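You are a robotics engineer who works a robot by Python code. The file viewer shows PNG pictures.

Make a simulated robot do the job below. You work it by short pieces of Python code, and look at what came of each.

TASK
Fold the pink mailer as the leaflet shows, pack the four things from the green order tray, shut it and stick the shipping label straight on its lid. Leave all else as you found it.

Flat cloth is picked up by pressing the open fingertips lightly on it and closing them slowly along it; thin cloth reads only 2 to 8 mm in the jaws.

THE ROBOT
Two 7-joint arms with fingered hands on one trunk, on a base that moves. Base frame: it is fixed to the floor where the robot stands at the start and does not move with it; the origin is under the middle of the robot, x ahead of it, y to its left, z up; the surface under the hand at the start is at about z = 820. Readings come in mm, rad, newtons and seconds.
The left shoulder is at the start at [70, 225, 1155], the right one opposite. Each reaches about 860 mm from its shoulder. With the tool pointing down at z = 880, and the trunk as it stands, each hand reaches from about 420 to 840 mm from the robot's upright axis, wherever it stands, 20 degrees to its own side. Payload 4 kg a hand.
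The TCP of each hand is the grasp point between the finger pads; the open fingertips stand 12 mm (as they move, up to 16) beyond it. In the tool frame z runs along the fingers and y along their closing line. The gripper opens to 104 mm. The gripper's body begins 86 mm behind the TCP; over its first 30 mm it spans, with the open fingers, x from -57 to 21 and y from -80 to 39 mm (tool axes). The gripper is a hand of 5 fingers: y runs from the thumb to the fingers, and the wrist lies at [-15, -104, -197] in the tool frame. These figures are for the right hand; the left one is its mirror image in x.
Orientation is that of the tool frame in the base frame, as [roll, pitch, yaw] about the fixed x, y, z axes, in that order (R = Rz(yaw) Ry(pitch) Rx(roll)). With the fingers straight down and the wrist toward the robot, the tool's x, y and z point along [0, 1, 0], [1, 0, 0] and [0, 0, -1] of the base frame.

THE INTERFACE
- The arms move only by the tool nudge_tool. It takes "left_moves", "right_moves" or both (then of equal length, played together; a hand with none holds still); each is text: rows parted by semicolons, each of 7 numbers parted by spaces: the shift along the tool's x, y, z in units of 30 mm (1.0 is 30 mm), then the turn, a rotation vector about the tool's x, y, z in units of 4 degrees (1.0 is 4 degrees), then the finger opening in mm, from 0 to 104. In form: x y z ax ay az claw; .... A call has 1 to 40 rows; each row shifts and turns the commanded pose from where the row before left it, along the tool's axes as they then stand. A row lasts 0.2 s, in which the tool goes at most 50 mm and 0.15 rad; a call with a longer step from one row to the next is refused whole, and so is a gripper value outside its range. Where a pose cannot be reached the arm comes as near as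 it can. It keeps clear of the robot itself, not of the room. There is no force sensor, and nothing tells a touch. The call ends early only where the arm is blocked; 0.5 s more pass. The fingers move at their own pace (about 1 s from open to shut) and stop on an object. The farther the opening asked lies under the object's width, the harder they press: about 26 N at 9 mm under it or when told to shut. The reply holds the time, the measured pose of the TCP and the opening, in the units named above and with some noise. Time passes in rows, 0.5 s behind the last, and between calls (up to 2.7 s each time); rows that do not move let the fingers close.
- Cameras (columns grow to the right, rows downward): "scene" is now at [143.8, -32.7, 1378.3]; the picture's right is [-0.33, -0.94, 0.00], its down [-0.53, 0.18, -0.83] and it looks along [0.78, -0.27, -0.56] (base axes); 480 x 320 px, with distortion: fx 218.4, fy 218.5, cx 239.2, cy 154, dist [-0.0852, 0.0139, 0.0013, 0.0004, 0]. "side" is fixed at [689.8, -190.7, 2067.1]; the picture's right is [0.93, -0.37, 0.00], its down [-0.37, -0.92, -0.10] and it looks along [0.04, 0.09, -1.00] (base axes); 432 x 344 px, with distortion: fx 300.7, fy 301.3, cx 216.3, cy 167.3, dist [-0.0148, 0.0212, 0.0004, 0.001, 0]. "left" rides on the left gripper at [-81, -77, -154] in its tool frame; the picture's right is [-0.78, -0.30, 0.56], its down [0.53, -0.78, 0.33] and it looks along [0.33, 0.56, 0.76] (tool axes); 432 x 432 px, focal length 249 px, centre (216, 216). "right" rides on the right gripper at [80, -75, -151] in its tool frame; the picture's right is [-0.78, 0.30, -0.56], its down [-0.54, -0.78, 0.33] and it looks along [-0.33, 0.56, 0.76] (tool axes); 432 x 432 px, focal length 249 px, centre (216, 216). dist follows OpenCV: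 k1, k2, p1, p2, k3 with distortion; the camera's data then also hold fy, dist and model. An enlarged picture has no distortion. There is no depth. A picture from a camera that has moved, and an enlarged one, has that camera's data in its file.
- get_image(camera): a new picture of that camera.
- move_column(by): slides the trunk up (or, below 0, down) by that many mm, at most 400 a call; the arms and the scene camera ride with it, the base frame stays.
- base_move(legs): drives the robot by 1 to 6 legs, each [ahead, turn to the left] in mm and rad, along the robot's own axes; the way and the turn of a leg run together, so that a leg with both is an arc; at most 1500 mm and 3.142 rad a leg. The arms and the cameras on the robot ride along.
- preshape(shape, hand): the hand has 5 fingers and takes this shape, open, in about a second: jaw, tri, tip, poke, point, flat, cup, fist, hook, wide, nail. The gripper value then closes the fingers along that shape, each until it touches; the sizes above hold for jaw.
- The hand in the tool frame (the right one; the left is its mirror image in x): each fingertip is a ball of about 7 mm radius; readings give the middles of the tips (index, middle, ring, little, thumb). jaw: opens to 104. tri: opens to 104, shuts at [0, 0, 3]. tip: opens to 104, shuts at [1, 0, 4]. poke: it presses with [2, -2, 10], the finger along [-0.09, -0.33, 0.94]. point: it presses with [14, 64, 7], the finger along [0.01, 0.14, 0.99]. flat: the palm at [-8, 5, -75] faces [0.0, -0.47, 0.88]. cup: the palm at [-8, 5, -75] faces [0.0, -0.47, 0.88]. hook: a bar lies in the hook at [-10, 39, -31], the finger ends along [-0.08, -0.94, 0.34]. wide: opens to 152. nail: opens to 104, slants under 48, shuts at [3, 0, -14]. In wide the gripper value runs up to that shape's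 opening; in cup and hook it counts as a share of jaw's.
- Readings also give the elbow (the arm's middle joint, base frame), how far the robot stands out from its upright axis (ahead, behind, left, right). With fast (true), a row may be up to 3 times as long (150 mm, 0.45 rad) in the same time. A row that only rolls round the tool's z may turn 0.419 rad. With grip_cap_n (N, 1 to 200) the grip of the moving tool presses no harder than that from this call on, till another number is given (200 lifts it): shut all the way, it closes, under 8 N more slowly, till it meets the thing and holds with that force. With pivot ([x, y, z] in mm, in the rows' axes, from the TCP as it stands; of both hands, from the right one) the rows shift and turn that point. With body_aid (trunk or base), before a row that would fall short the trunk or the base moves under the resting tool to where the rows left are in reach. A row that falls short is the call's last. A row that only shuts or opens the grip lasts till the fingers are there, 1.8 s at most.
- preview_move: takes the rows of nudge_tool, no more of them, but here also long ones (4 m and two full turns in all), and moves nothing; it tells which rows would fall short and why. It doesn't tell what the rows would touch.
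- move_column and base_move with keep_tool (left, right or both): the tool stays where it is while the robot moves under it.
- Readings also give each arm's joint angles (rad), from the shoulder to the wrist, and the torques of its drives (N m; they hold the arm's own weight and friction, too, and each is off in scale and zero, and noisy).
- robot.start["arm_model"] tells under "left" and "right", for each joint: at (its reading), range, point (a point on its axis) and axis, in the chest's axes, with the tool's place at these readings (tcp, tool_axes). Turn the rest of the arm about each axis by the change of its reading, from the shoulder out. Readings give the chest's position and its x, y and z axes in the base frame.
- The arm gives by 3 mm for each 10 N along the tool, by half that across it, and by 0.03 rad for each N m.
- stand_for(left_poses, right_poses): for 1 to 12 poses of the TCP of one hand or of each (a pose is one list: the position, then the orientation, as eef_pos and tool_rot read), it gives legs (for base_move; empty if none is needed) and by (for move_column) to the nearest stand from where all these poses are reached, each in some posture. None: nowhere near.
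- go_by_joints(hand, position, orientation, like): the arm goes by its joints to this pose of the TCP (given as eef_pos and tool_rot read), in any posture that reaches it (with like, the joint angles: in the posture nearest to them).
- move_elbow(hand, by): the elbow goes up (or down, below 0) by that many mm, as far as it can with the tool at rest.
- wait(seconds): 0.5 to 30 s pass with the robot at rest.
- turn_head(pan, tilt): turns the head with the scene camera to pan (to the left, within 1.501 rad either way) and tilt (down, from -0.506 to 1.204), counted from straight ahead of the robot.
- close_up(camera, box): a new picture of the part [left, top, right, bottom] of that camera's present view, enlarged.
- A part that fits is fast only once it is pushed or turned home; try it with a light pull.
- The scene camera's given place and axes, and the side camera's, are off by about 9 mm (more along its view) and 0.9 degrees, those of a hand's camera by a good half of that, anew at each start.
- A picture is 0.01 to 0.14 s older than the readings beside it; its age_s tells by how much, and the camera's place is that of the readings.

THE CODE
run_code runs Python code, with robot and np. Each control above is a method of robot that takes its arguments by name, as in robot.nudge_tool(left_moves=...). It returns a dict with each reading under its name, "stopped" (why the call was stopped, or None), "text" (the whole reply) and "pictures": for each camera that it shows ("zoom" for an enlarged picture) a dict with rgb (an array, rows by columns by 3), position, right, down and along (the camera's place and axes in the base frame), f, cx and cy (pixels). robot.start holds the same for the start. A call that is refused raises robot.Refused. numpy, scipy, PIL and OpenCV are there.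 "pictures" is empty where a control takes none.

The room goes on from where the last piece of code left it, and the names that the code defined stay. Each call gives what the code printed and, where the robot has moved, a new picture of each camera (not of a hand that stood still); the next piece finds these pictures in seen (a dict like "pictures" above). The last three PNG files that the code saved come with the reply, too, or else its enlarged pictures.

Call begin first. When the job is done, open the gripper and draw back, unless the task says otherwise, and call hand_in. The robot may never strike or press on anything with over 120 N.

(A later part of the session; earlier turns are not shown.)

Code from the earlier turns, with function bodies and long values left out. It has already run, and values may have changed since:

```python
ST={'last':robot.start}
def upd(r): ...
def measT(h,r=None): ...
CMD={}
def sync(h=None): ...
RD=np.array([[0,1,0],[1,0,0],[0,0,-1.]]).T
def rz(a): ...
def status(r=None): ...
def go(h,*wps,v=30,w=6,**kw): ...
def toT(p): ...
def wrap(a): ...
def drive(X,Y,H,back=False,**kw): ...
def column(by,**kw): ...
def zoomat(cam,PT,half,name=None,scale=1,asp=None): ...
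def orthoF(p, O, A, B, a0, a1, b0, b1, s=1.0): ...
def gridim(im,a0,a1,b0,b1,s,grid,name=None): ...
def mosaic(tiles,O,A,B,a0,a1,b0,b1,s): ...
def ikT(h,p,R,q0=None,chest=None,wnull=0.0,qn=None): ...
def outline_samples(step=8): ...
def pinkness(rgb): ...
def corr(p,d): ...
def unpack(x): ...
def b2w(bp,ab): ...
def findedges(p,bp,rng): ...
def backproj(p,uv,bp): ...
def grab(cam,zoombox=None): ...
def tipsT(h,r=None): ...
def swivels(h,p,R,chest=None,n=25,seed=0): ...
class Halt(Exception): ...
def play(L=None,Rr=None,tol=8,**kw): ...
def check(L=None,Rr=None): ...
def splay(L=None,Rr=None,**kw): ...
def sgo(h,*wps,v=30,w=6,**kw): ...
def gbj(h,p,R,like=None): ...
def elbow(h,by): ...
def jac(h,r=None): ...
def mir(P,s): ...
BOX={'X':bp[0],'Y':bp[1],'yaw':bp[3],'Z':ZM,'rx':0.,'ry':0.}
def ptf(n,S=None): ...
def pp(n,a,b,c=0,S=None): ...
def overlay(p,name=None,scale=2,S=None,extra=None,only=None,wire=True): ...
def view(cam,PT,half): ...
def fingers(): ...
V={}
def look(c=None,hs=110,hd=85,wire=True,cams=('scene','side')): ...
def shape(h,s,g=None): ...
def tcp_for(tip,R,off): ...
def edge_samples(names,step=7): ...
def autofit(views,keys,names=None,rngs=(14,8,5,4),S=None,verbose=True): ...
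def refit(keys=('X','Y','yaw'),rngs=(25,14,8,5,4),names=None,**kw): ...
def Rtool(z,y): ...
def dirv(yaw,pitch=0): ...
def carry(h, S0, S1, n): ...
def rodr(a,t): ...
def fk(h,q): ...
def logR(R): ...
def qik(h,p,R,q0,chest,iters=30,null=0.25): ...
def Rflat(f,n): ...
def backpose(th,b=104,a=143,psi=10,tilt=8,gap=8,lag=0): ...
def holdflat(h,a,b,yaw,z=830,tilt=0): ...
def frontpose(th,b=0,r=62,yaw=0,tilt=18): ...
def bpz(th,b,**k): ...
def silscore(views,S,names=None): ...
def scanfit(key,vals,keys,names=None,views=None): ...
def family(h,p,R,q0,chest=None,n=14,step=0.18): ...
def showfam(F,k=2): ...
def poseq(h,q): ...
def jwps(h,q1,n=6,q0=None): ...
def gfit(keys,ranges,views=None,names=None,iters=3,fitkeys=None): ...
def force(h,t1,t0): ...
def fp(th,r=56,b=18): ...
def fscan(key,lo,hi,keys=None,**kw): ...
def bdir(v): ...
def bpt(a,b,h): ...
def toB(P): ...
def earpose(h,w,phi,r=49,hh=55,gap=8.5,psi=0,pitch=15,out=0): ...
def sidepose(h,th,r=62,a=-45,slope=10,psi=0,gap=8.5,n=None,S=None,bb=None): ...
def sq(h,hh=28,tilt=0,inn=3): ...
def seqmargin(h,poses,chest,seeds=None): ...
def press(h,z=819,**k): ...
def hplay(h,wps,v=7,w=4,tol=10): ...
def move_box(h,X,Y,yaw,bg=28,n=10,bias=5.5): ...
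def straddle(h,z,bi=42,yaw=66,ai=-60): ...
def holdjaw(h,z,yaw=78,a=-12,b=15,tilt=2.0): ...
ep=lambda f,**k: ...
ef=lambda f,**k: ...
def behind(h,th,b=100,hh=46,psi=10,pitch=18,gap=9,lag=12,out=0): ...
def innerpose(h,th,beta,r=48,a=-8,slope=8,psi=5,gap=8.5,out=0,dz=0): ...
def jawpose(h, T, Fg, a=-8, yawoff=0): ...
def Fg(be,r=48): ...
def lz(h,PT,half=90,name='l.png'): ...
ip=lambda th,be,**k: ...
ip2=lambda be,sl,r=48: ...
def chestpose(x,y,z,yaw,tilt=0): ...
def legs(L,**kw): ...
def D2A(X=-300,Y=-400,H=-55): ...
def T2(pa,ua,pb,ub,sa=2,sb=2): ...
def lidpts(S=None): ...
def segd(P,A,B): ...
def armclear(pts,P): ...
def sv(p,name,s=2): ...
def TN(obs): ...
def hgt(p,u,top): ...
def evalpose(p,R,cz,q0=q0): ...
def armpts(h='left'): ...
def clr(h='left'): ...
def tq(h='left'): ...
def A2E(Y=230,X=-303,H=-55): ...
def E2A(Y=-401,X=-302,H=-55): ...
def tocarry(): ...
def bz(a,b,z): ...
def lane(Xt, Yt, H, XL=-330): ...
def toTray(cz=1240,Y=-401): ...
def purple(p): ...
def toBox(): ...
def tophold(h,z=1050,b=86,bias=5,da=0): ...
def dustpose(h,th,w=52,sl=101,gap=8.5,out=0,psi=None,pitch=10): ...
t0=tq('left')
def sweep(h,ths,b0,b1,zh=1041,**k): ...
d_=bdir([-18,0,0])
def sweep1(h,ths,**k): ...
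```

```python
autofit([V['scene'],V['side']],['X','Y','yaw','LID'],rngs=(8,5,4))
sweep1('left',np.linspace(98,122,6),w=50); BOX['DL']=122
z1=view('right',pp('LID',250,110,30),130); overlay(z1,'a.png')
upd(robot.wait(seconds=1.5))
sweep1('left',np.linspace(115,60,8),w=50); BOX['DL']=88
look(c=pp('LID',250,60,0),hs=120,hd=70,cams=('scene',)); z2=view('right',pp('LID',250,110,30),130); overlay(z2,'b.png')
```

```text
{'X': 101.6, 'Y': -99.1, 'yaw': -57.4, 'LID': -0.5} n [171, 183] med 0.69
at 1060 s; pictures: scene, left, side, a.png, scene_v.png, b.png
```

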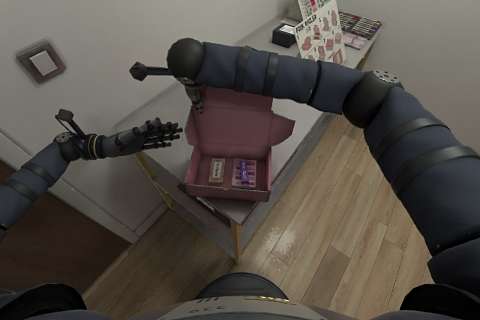

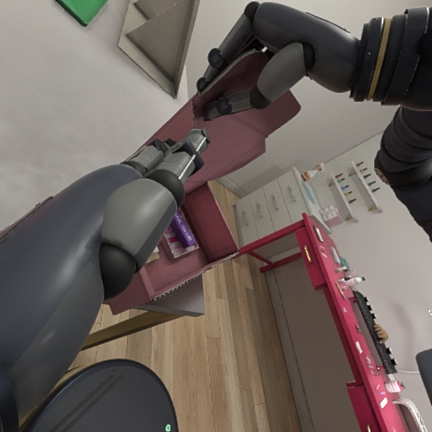

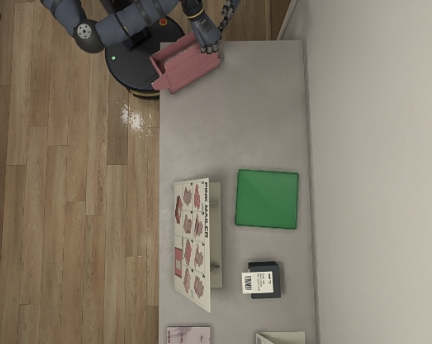

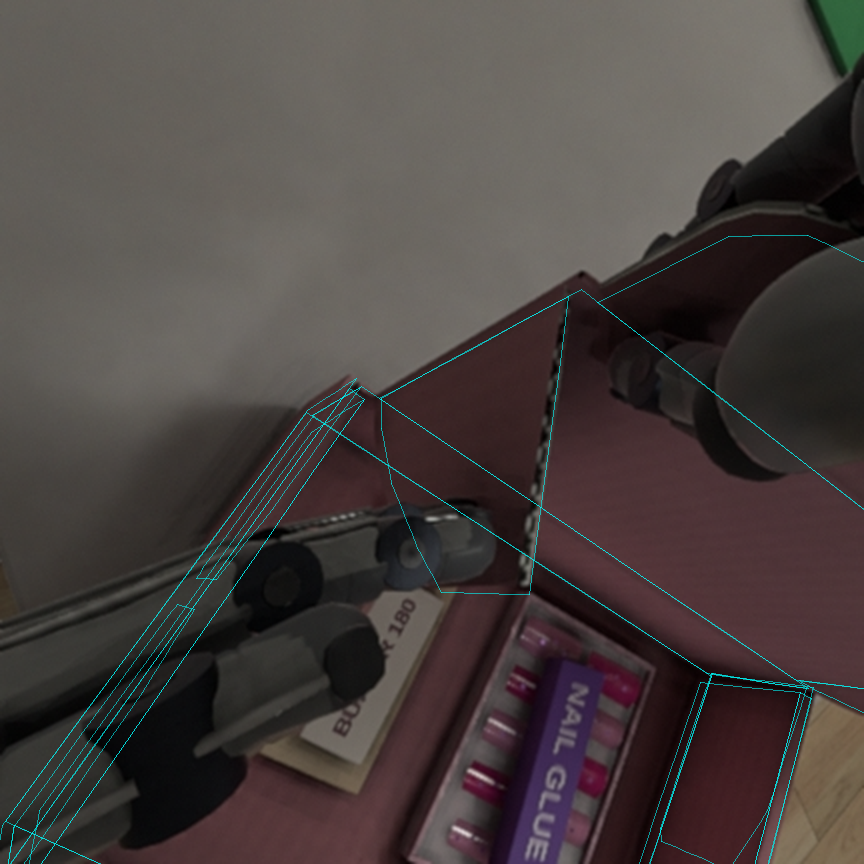

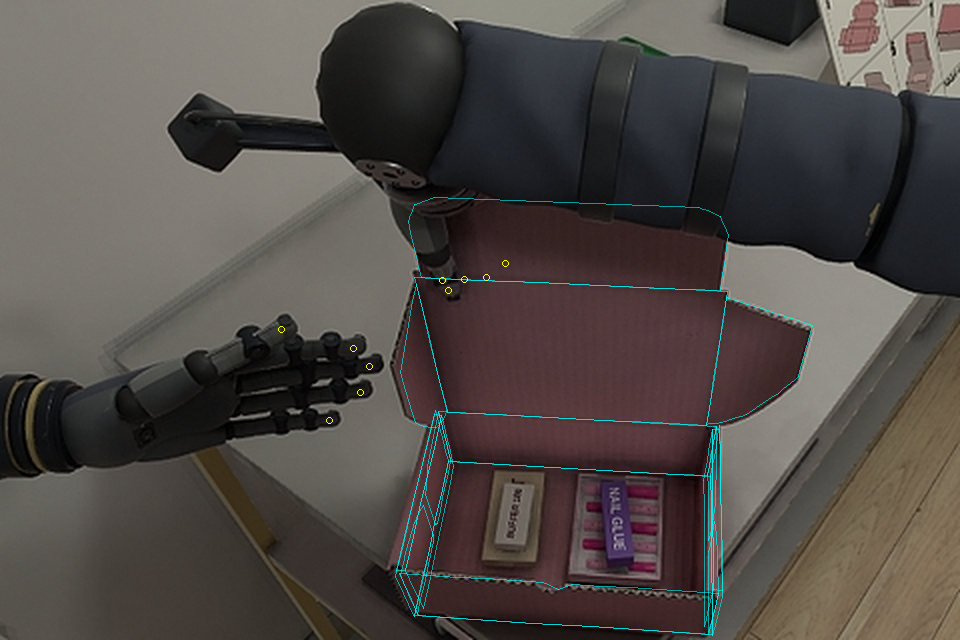

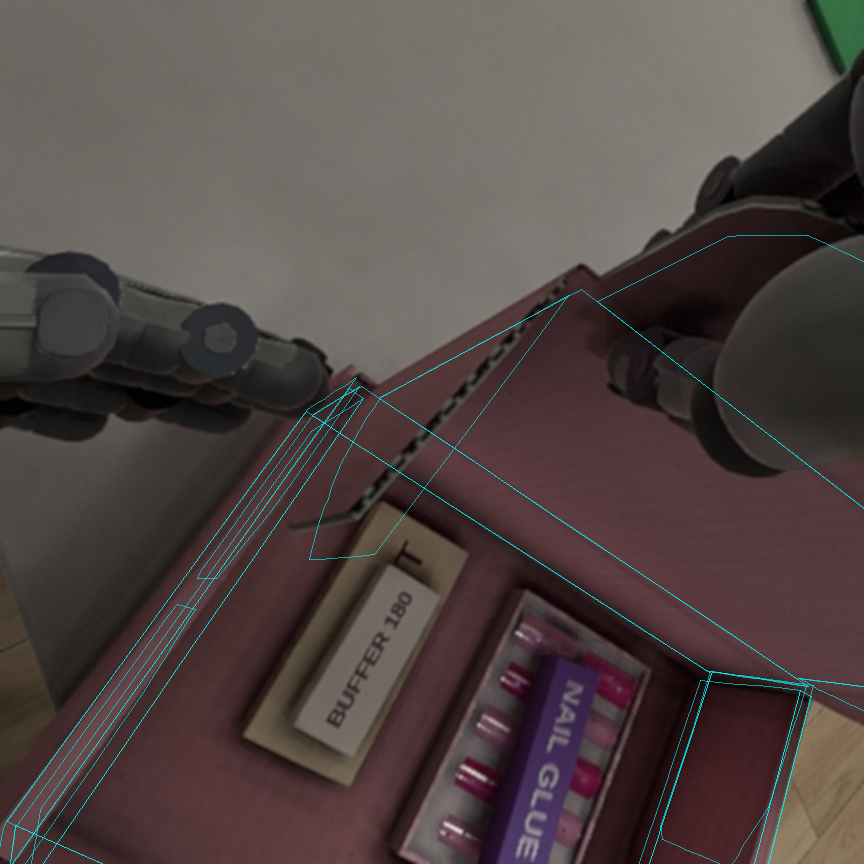

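```python
sweep1('left',np.linspace(70,131,11),w=50); upd(robot.wait(seconds=1.5))
sweep1('left',np.linspace(122,65,8),w=50); BOX['DL']=90
p,R,g=CMD['left']; sgo('left',(p+bdir([-30,110,20]),),v=25)
go('right',(None,None,32)); sgo('right',tophold('right',1160,bias=5),v=20)
sgo('right',(bz(-70,-150,1170),rz(BOX['yaw']+20)@RD),v=30)
look(c=pp('LID',220,0,0),hs=110,hd=70); autofit([V['scene'],V['side']],['X','Y','yaw','LID','DL','TK'],rngs=(8,5,4))
for k in ('scene','side'): overlay(V[k],k+'_v.png',extra=fingers())
```

```text
{'X': 105.8, 'Y': -100.7, 'yaw': -58.3, 'LID': 0.7, 'DL': 94.9, 'TK': -0.3} n [232, 196] med 0.57
at 1075 s; pictures: scene, right, left, side, scene_v.png, side_v.png
```

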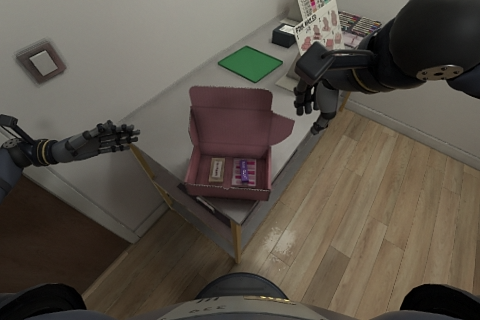

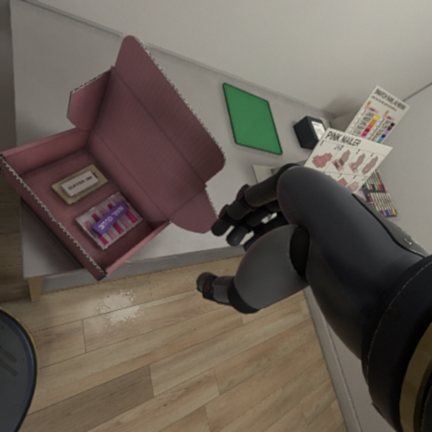

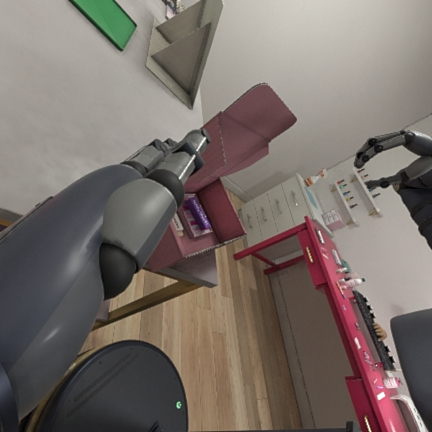

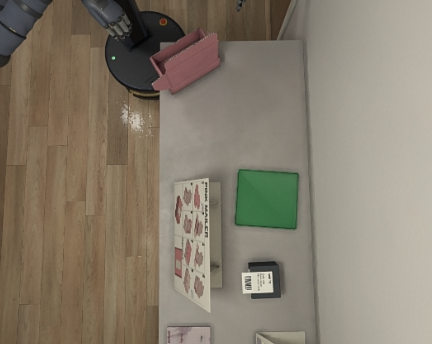

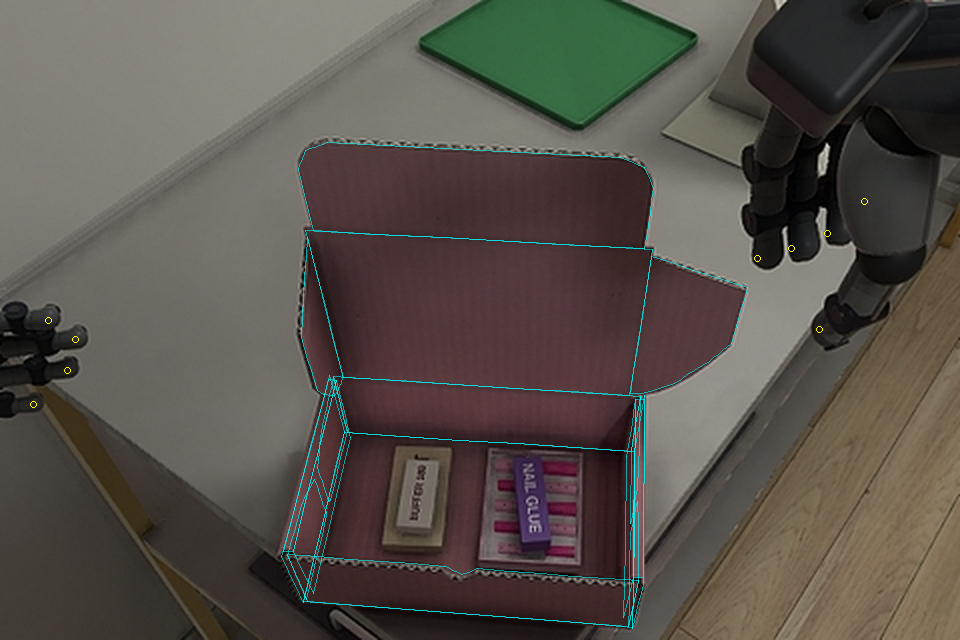

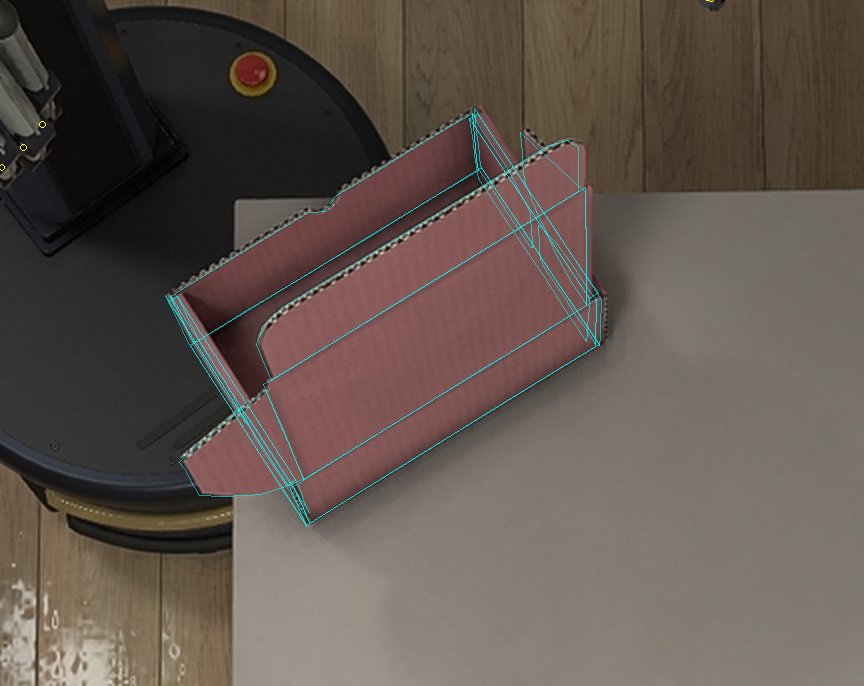

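```python
BOX['TK']=0; BOX['DL']=93
sgo('right',(bz(-110,-40,1080),rz(BOX['yaw']+5)@RD),v=30)
move_box('right',127,-128,-53.5,n=8)
sgo('right',(bz(-90,-260,1100),rz(BOX['yaw']+40)@RD),v=30)
legs([(25,0)]); upd(robot.wait(seconds=1)); sync()
look(c=pp('LID',220,0,0),hs=110,hd=70); autofit([V['scene'],V['side']],['X','Y','yaw','LID'],rngs=(12,8,5,4))
for k in ('scene','side'): overlay(V[k],k+'_v.png',extra=fingers())
```

```text
base [-193.1  246.5  -53.3] None
{'X': 126.0, 'Y': -129.9, 'yaw': -56.6, 'LID': 0.4} n [265, 192] med 0.69
at 1092 s; pictures: scene, right, left, side, scene_v.png, side_v.png
```

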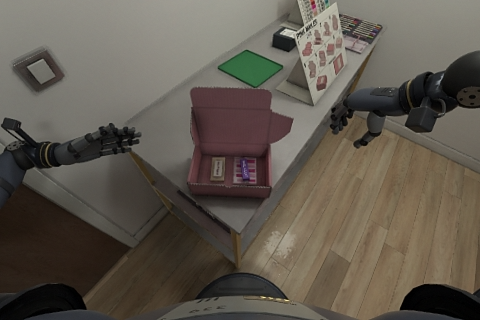

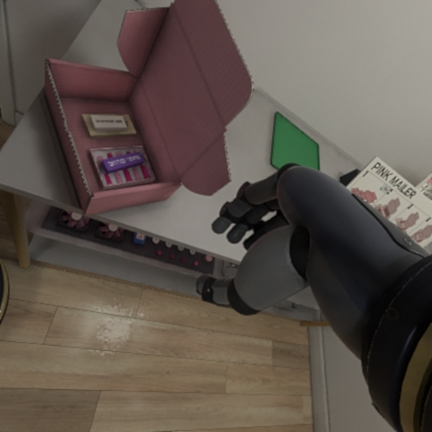

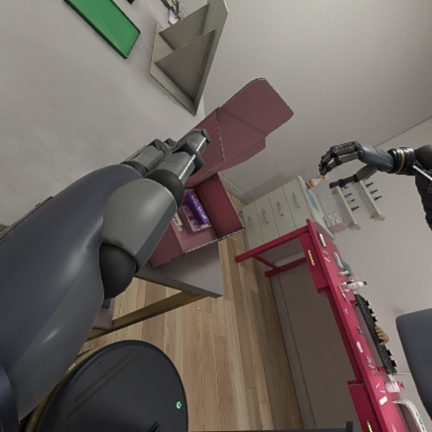

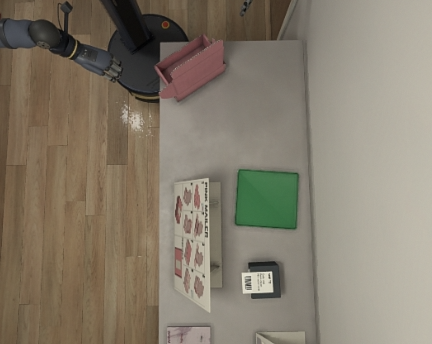

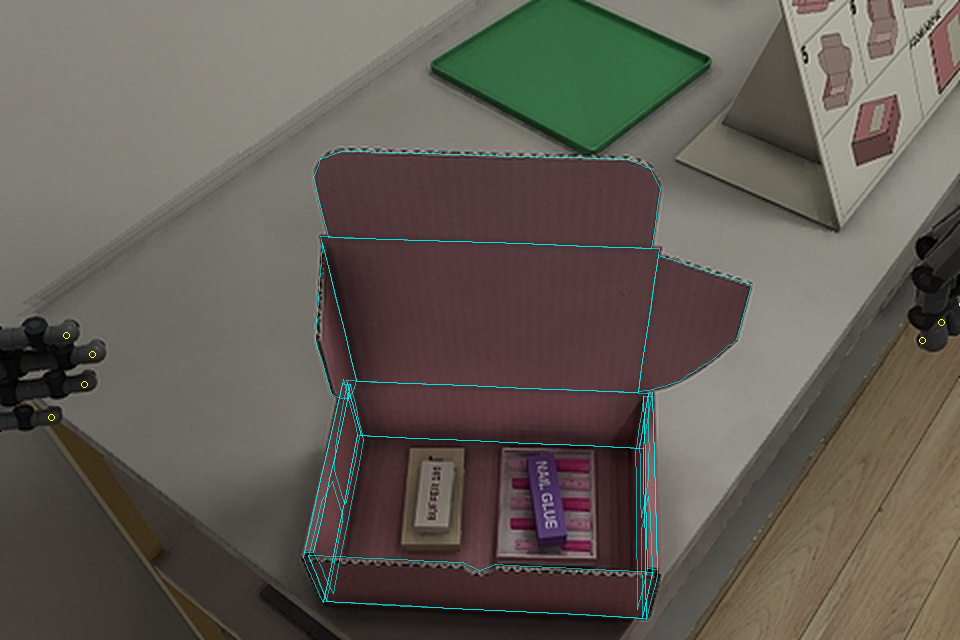

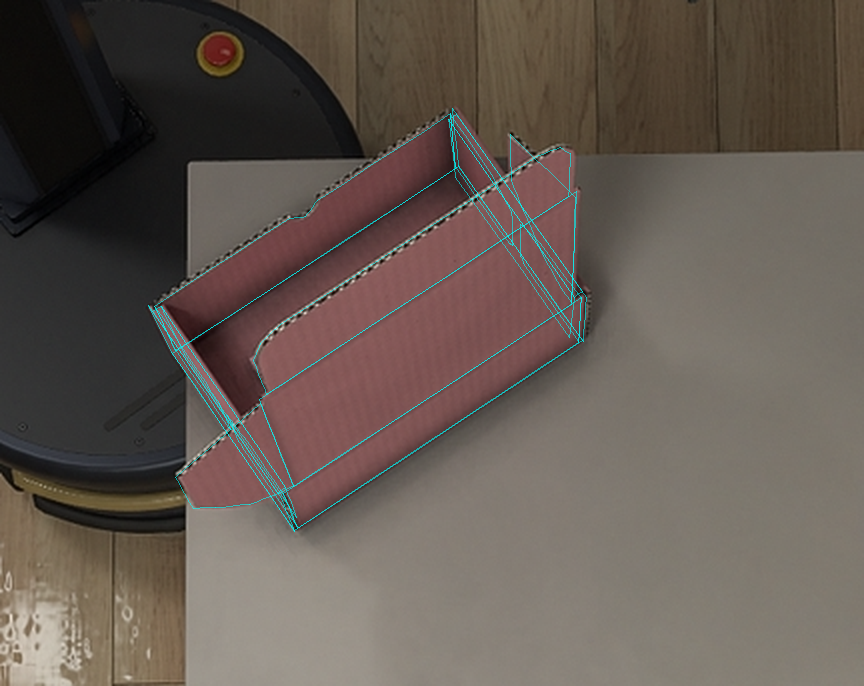

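```python
pD0,RD0=dustpose('right',0,out=22)
sgo('right',(bz(-60,-330,1090),rz(BOX['yaw']+55)@RD),v=30)
shape('right','flat')
sgo('right',(pD0+bdir([-30,-60,30]),RD0),(pD0+bdir([0,-50,0]),),v=25,w=6)
sgo('left',(bz(-60,300,1120),rz(BOX['yaw']-45)@RD),v=25,w=6)
shape('left','jaw',32)
ph,Rh_=tophold('left',1150)
sgo('left',(bz(-40,200,1180),rz(BOX['yaw']-20)@RD,32),(ph,Rh_),v=30); status()
print(toB(tipsT('left'))); print(toB(tipsT('right')))
look(c=pp('LID',280,-60,0),hs=120,hd=70,cams=('scene',)); lz('right',pp('TK',330,-86,0),110,'a.png')
```

```text
t 1108.9 stopped: None
L [  95.6 -238.4 1152.9] err [-0.9  3.   2.9] [ 0.3  0.1 -0.4] open 31.7 jaw q [ 1.48  0.15 -1.22  1.6   0.88 -1.67  1.13] elb [ 253.   82. 1250.]
R [ -88.2 -298.  1021.2] err [-2.  -1.5 -1.1] [-0.1  0.2 -0. ] open 0.0 flat q [ 0.94  0.88 -1.22  1.    2.74 -1.5  -0.25] elb [-412. -237. 1146.]
chest [-191.1  247.6 1270.2] hd -53.3
[[ 96.  -93.9 326.5]
 [ 98.1 -76.4 326.5]
 [100.2 -58.8 330.9]
 [103.6 -45.1 342.7]
 [ 49.3 -82.9 327.8]]
[[ 108.3 -221.3  197.3]
 [ 111.4 -214.1  172.4]
 [ 107.9 -227.4  152.8]
 [  98.4 -254.6  136. ]
 [  98.1 -259.1  234.6]]
at 1109 s; pictures: scene, right, left, side, scene_v.png, a.png
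```

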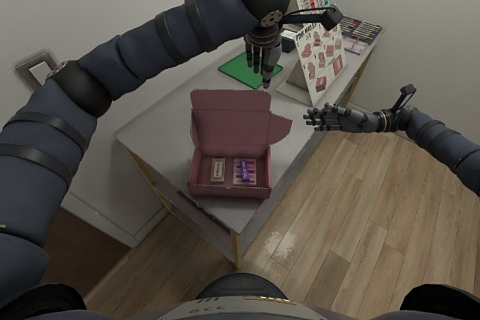

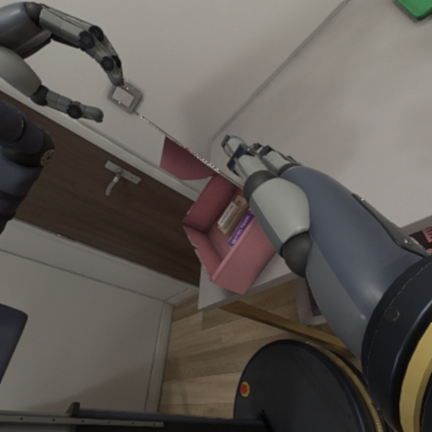

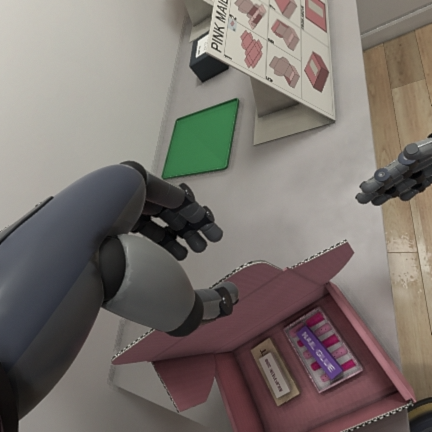

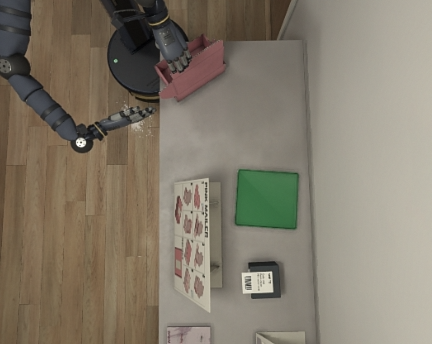

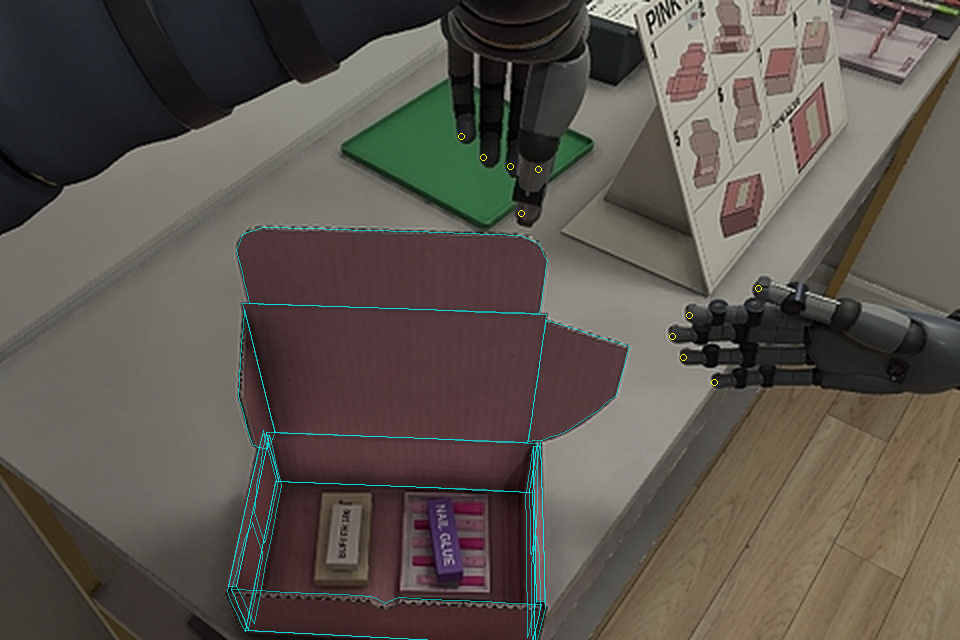

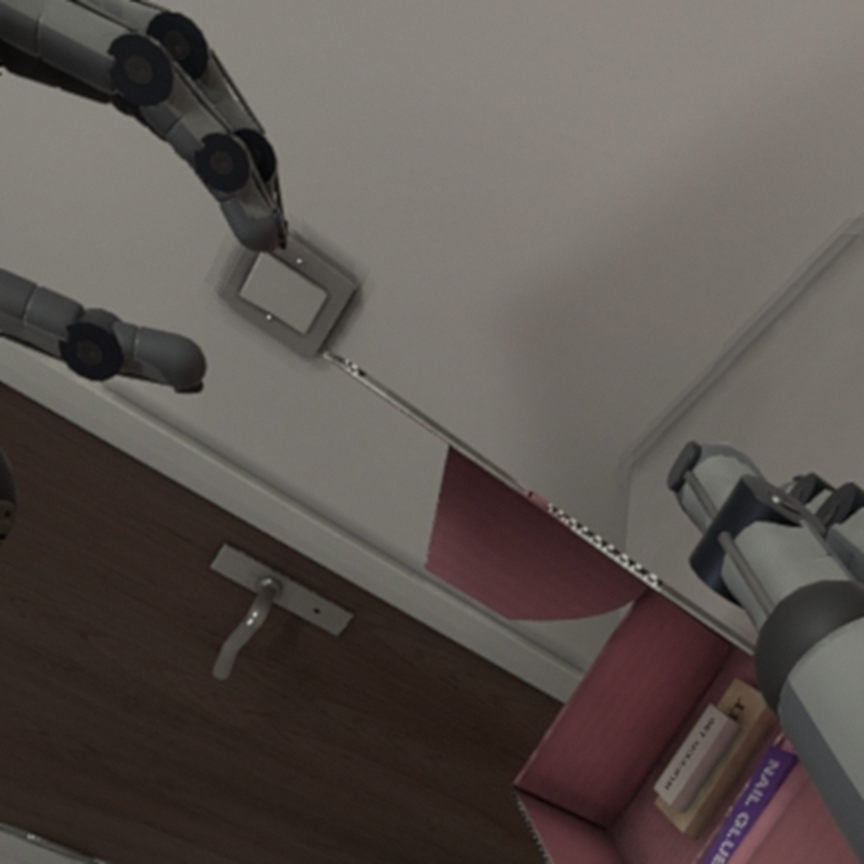

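```python
sync('left'); sgo('left',tophold('left',1095),v=15); t0=tq('left')
for z in (1065,1050,1041):
    sgo('left',tophold('left',z),v=7); print(z,toB(measT('left')[0]),force('left',tq('left'),t0))
go('left',(None,None,0),grip_cap_n=200); print(ST['last']['left_opening'],toB(tipsT('left')))
sgo('right',dustpose('right',0,out=16),v=12); sgo('right',dustpose('right',0,out=6),v=6)
sweep1('right',np.linspace(0,45,9)); BOX['DR']=46
look(c=pp('LID',250,-40,0),hs=120,hd=70); autofit([V['scene'],V['side']],['X','Y','yaw','LID'],rngs=(14,10,8,5,4))
sweep1('right',np.linspace(48,95,10)); status(); BOX['DR']=95
look(c=pp('LID',250,-40,0),hs=120,hd=70); autofit([V['scene'],V['side']],['X','Y','yaw','LID'],rngs=(8,5,4))
for k in ('scene','side'): overlay(V[k],k+'_v.png',extra=fingers())
z2=view('left',pp('LID',250,-110,30),130); overlay(z2,'b.png')
```

```text
1065 [ 78.8 -88.5 240.8] [-0.5  0.9  0.4]
1050 [ 78.1 -86.7 225.2] [-0.2 -0.6 -0.6]
1041 [ 78.  -89.2 216.7] [0.5 1.7 0.5]
0.2 [[ 83.9 -91.4 212.6]
 [ 83.5 -77.5 212.5]
 [ 82.7 -61.9 215.8]
 [ 83.9 -46.5 228.3]
 [ 69.5 -88.  214. ]]
{'X': 123.7, 'Y': -123.9, 'yaw': -57.0, 'LID': -4.1} n [208, 176] med 0.65
t 1123.1 stopped: None
L [  94.8 -243.8 1039.7] err [-1.7 -2.4 -1.3] [-0.3 -0.1  0. ] open 0.2 jaw q [ 1.31  0.17 -1.34  1.62  0.71 -1.53  1.2 ] elb [ 254.   94. 1184.]
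R [ -16.2 -130.3 1024.6] err [-2.6 -0.3 -1.4] [ 0.1 -0.  -0.4] open 96.2 flat q [ 0.2   1.08 -0.76  2.1   2.42 -0.26  0.07] elb [-531. -153. 1102.]
chest [-190.   247.2 1262.6] hd -53.3
{'X': 126.0, 'Y': -128.3, 'yaw': -56.5, 'LID': -2.0} n [215, 179] med 0.61
at 1123 s; pictures: scene, right, left, side, scene_v.png, side_v.png, b.png
```

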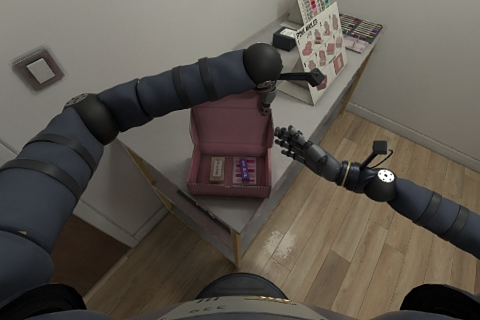

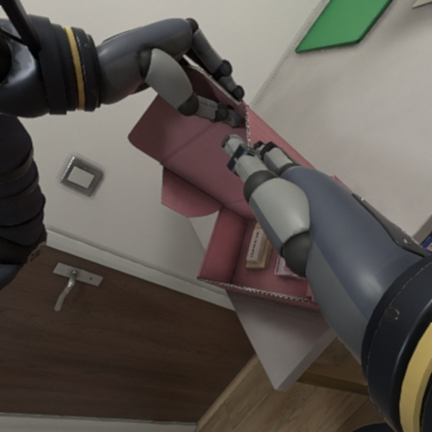

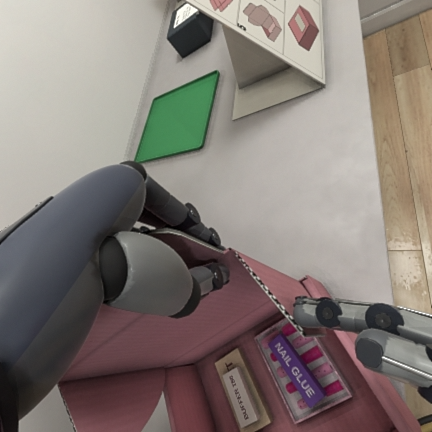

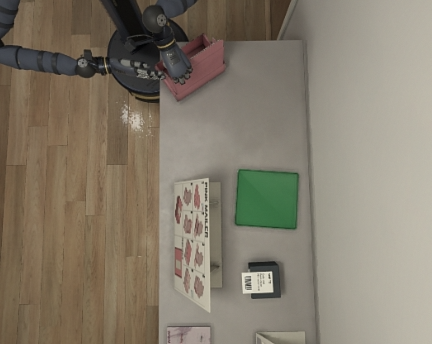

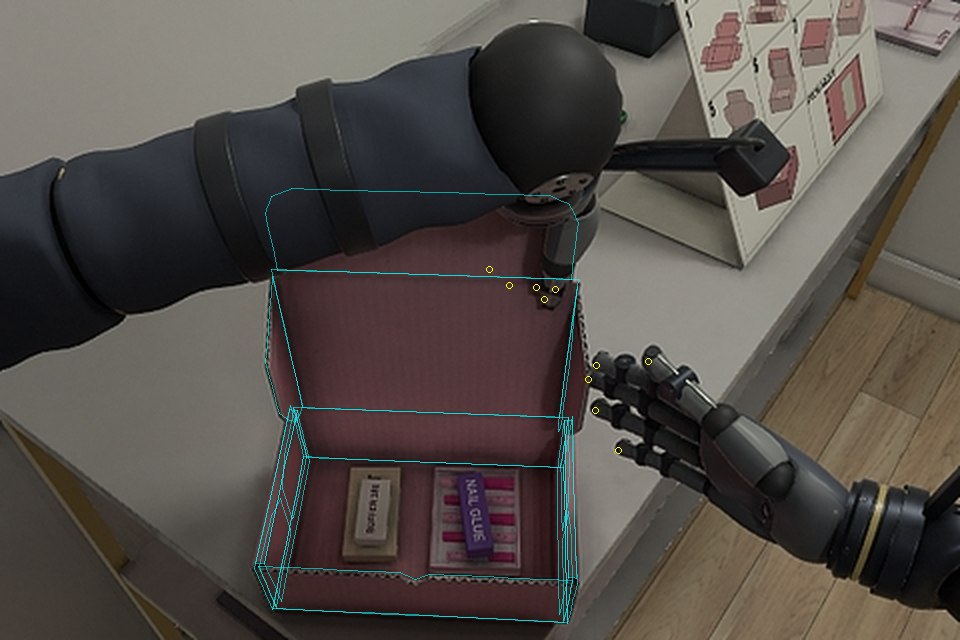

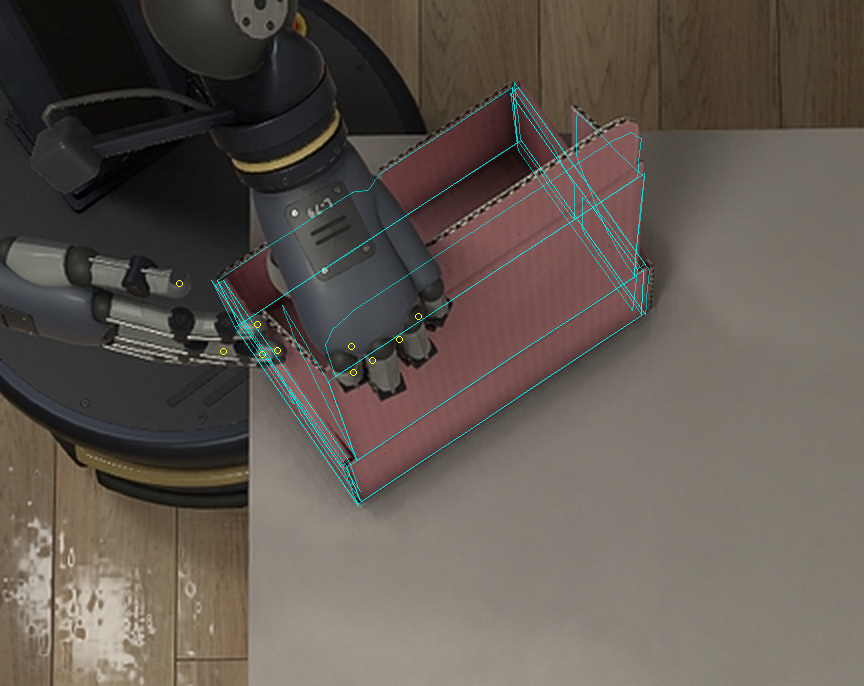

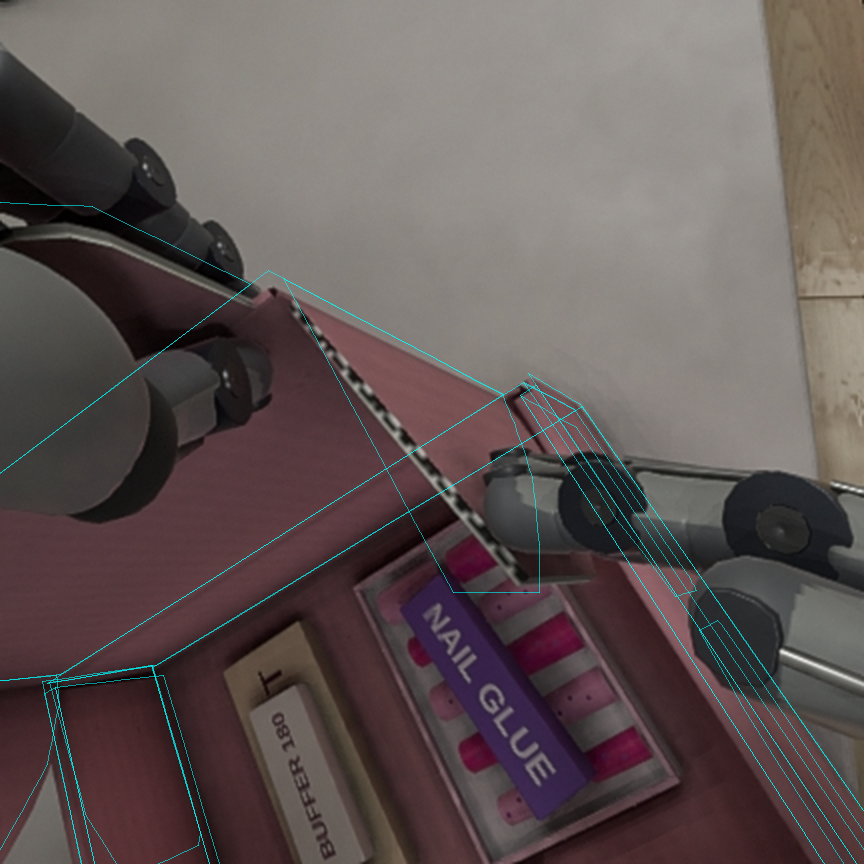

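```python
BOX['LID']=0.0
sweep1('right',np.linspace(98,133,8),w=51); BOX['DR']=130
z1=view('left',pp('LID',250,-110,30),130); overlay(z1,'a.png')
upd(robot.wait(seconds=1.5))
sweep1('right',np.linspace(124,65,8),w=51); BOX['DR']=90
look(c=pp('LID',250,-40,0),hs=120,hd=70,cams=('scene',)); z2=view('left',pp('LID',250,-110,30),130); overlay(z2,'b.png')
```

```text
at 1129 s; pictures: scene, right, side, a.png, scene_v.png, b.png
```

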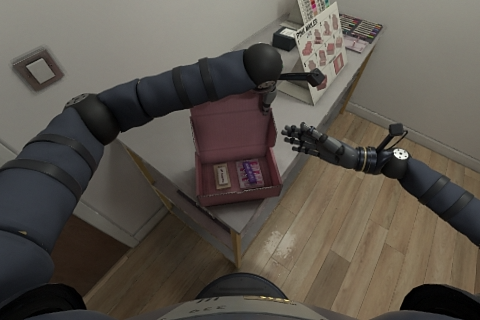

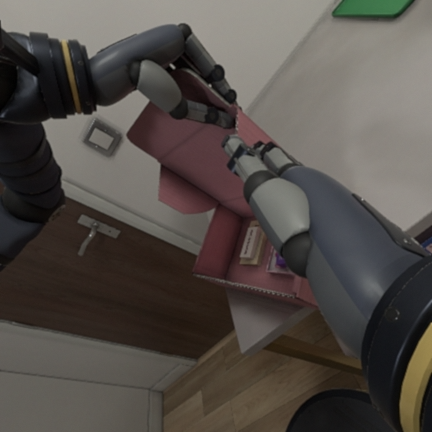

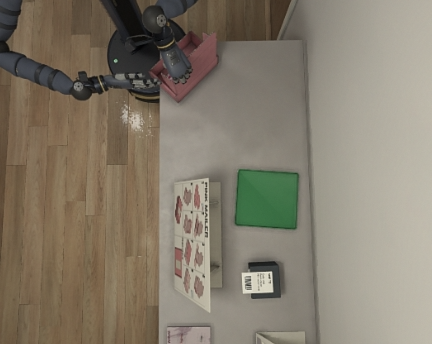

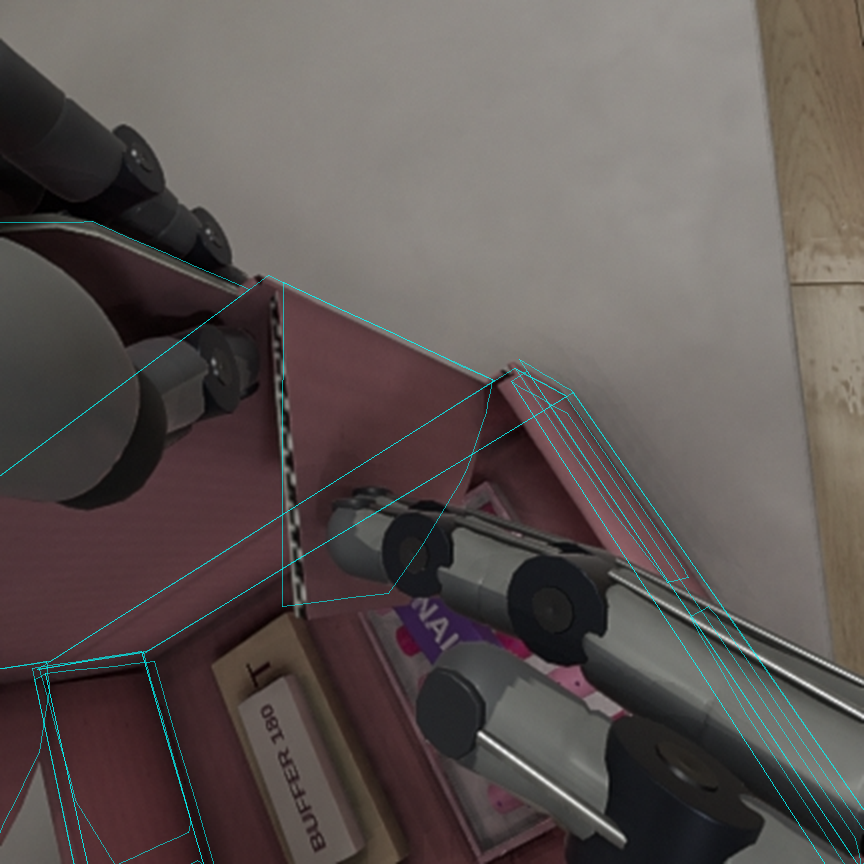

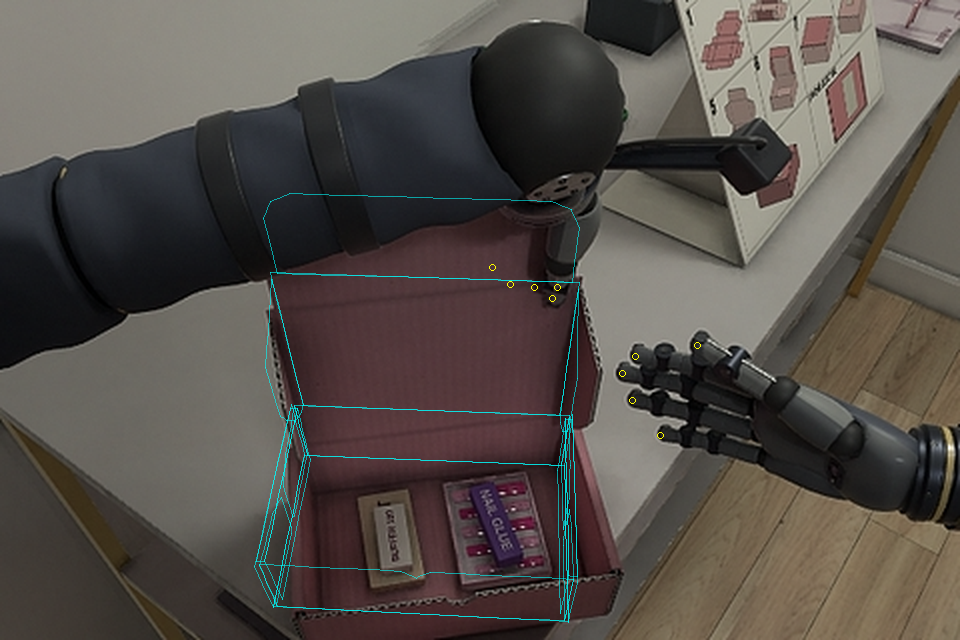

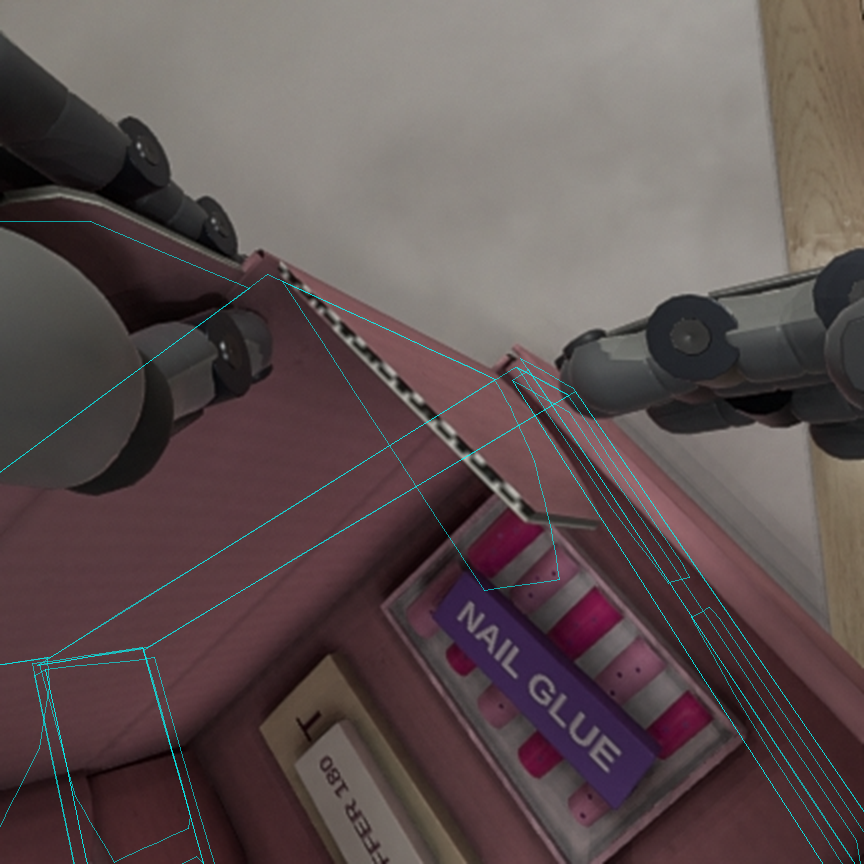

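```python
p,R,g=CMD['right']; sgo('right',(p+bdir([-30,-110,20]),),v=25)
go('left',(None,None,36)); p,R,g=CMD['left']; sgo('left',(p+[0,0,120],),v=20)
sgo('left',(bz(-90,220,1170),rz(BOX['yaw']-30)@RD),v=30)
piv=pp('LID',295,-86,0)[:2]; d_=np.array([BOX['X'],BOX['Y']])-piv; d_=rz(11)[:2,:2]@d_; BOX['X'],BOX['Y']=piv+d_; BOX['yaw']+=11
look(c=pp('LID',220,0,0),hs=110,hd=70); gfit(['X','Y','yaw','LID'],[8,8,3,4]); autofit([V['scene'],V['side']],['X','Y','yaw','LID','DR','DL','TK'],rngs=(5,4))
for k in ('scene','side'): overlay(V[k],k+'_v.png',extra=fingers())
```

```text
{'X': 102.5, 'Y': -123.1, 'yaw': -46.6, 'LID': -0.9} n [229, 212] med 0.64
{'X': 102.7, 'Y': -122.9, 'yaw': -46.5, 'LID': -2.1, 'DR': 88.1, 'DL': 96.3, 'TK': 4.3} n [216, 213] med 0.46
at 1136 s; pictures: scene, right, left, side, scene_v.png, side_v.png
```

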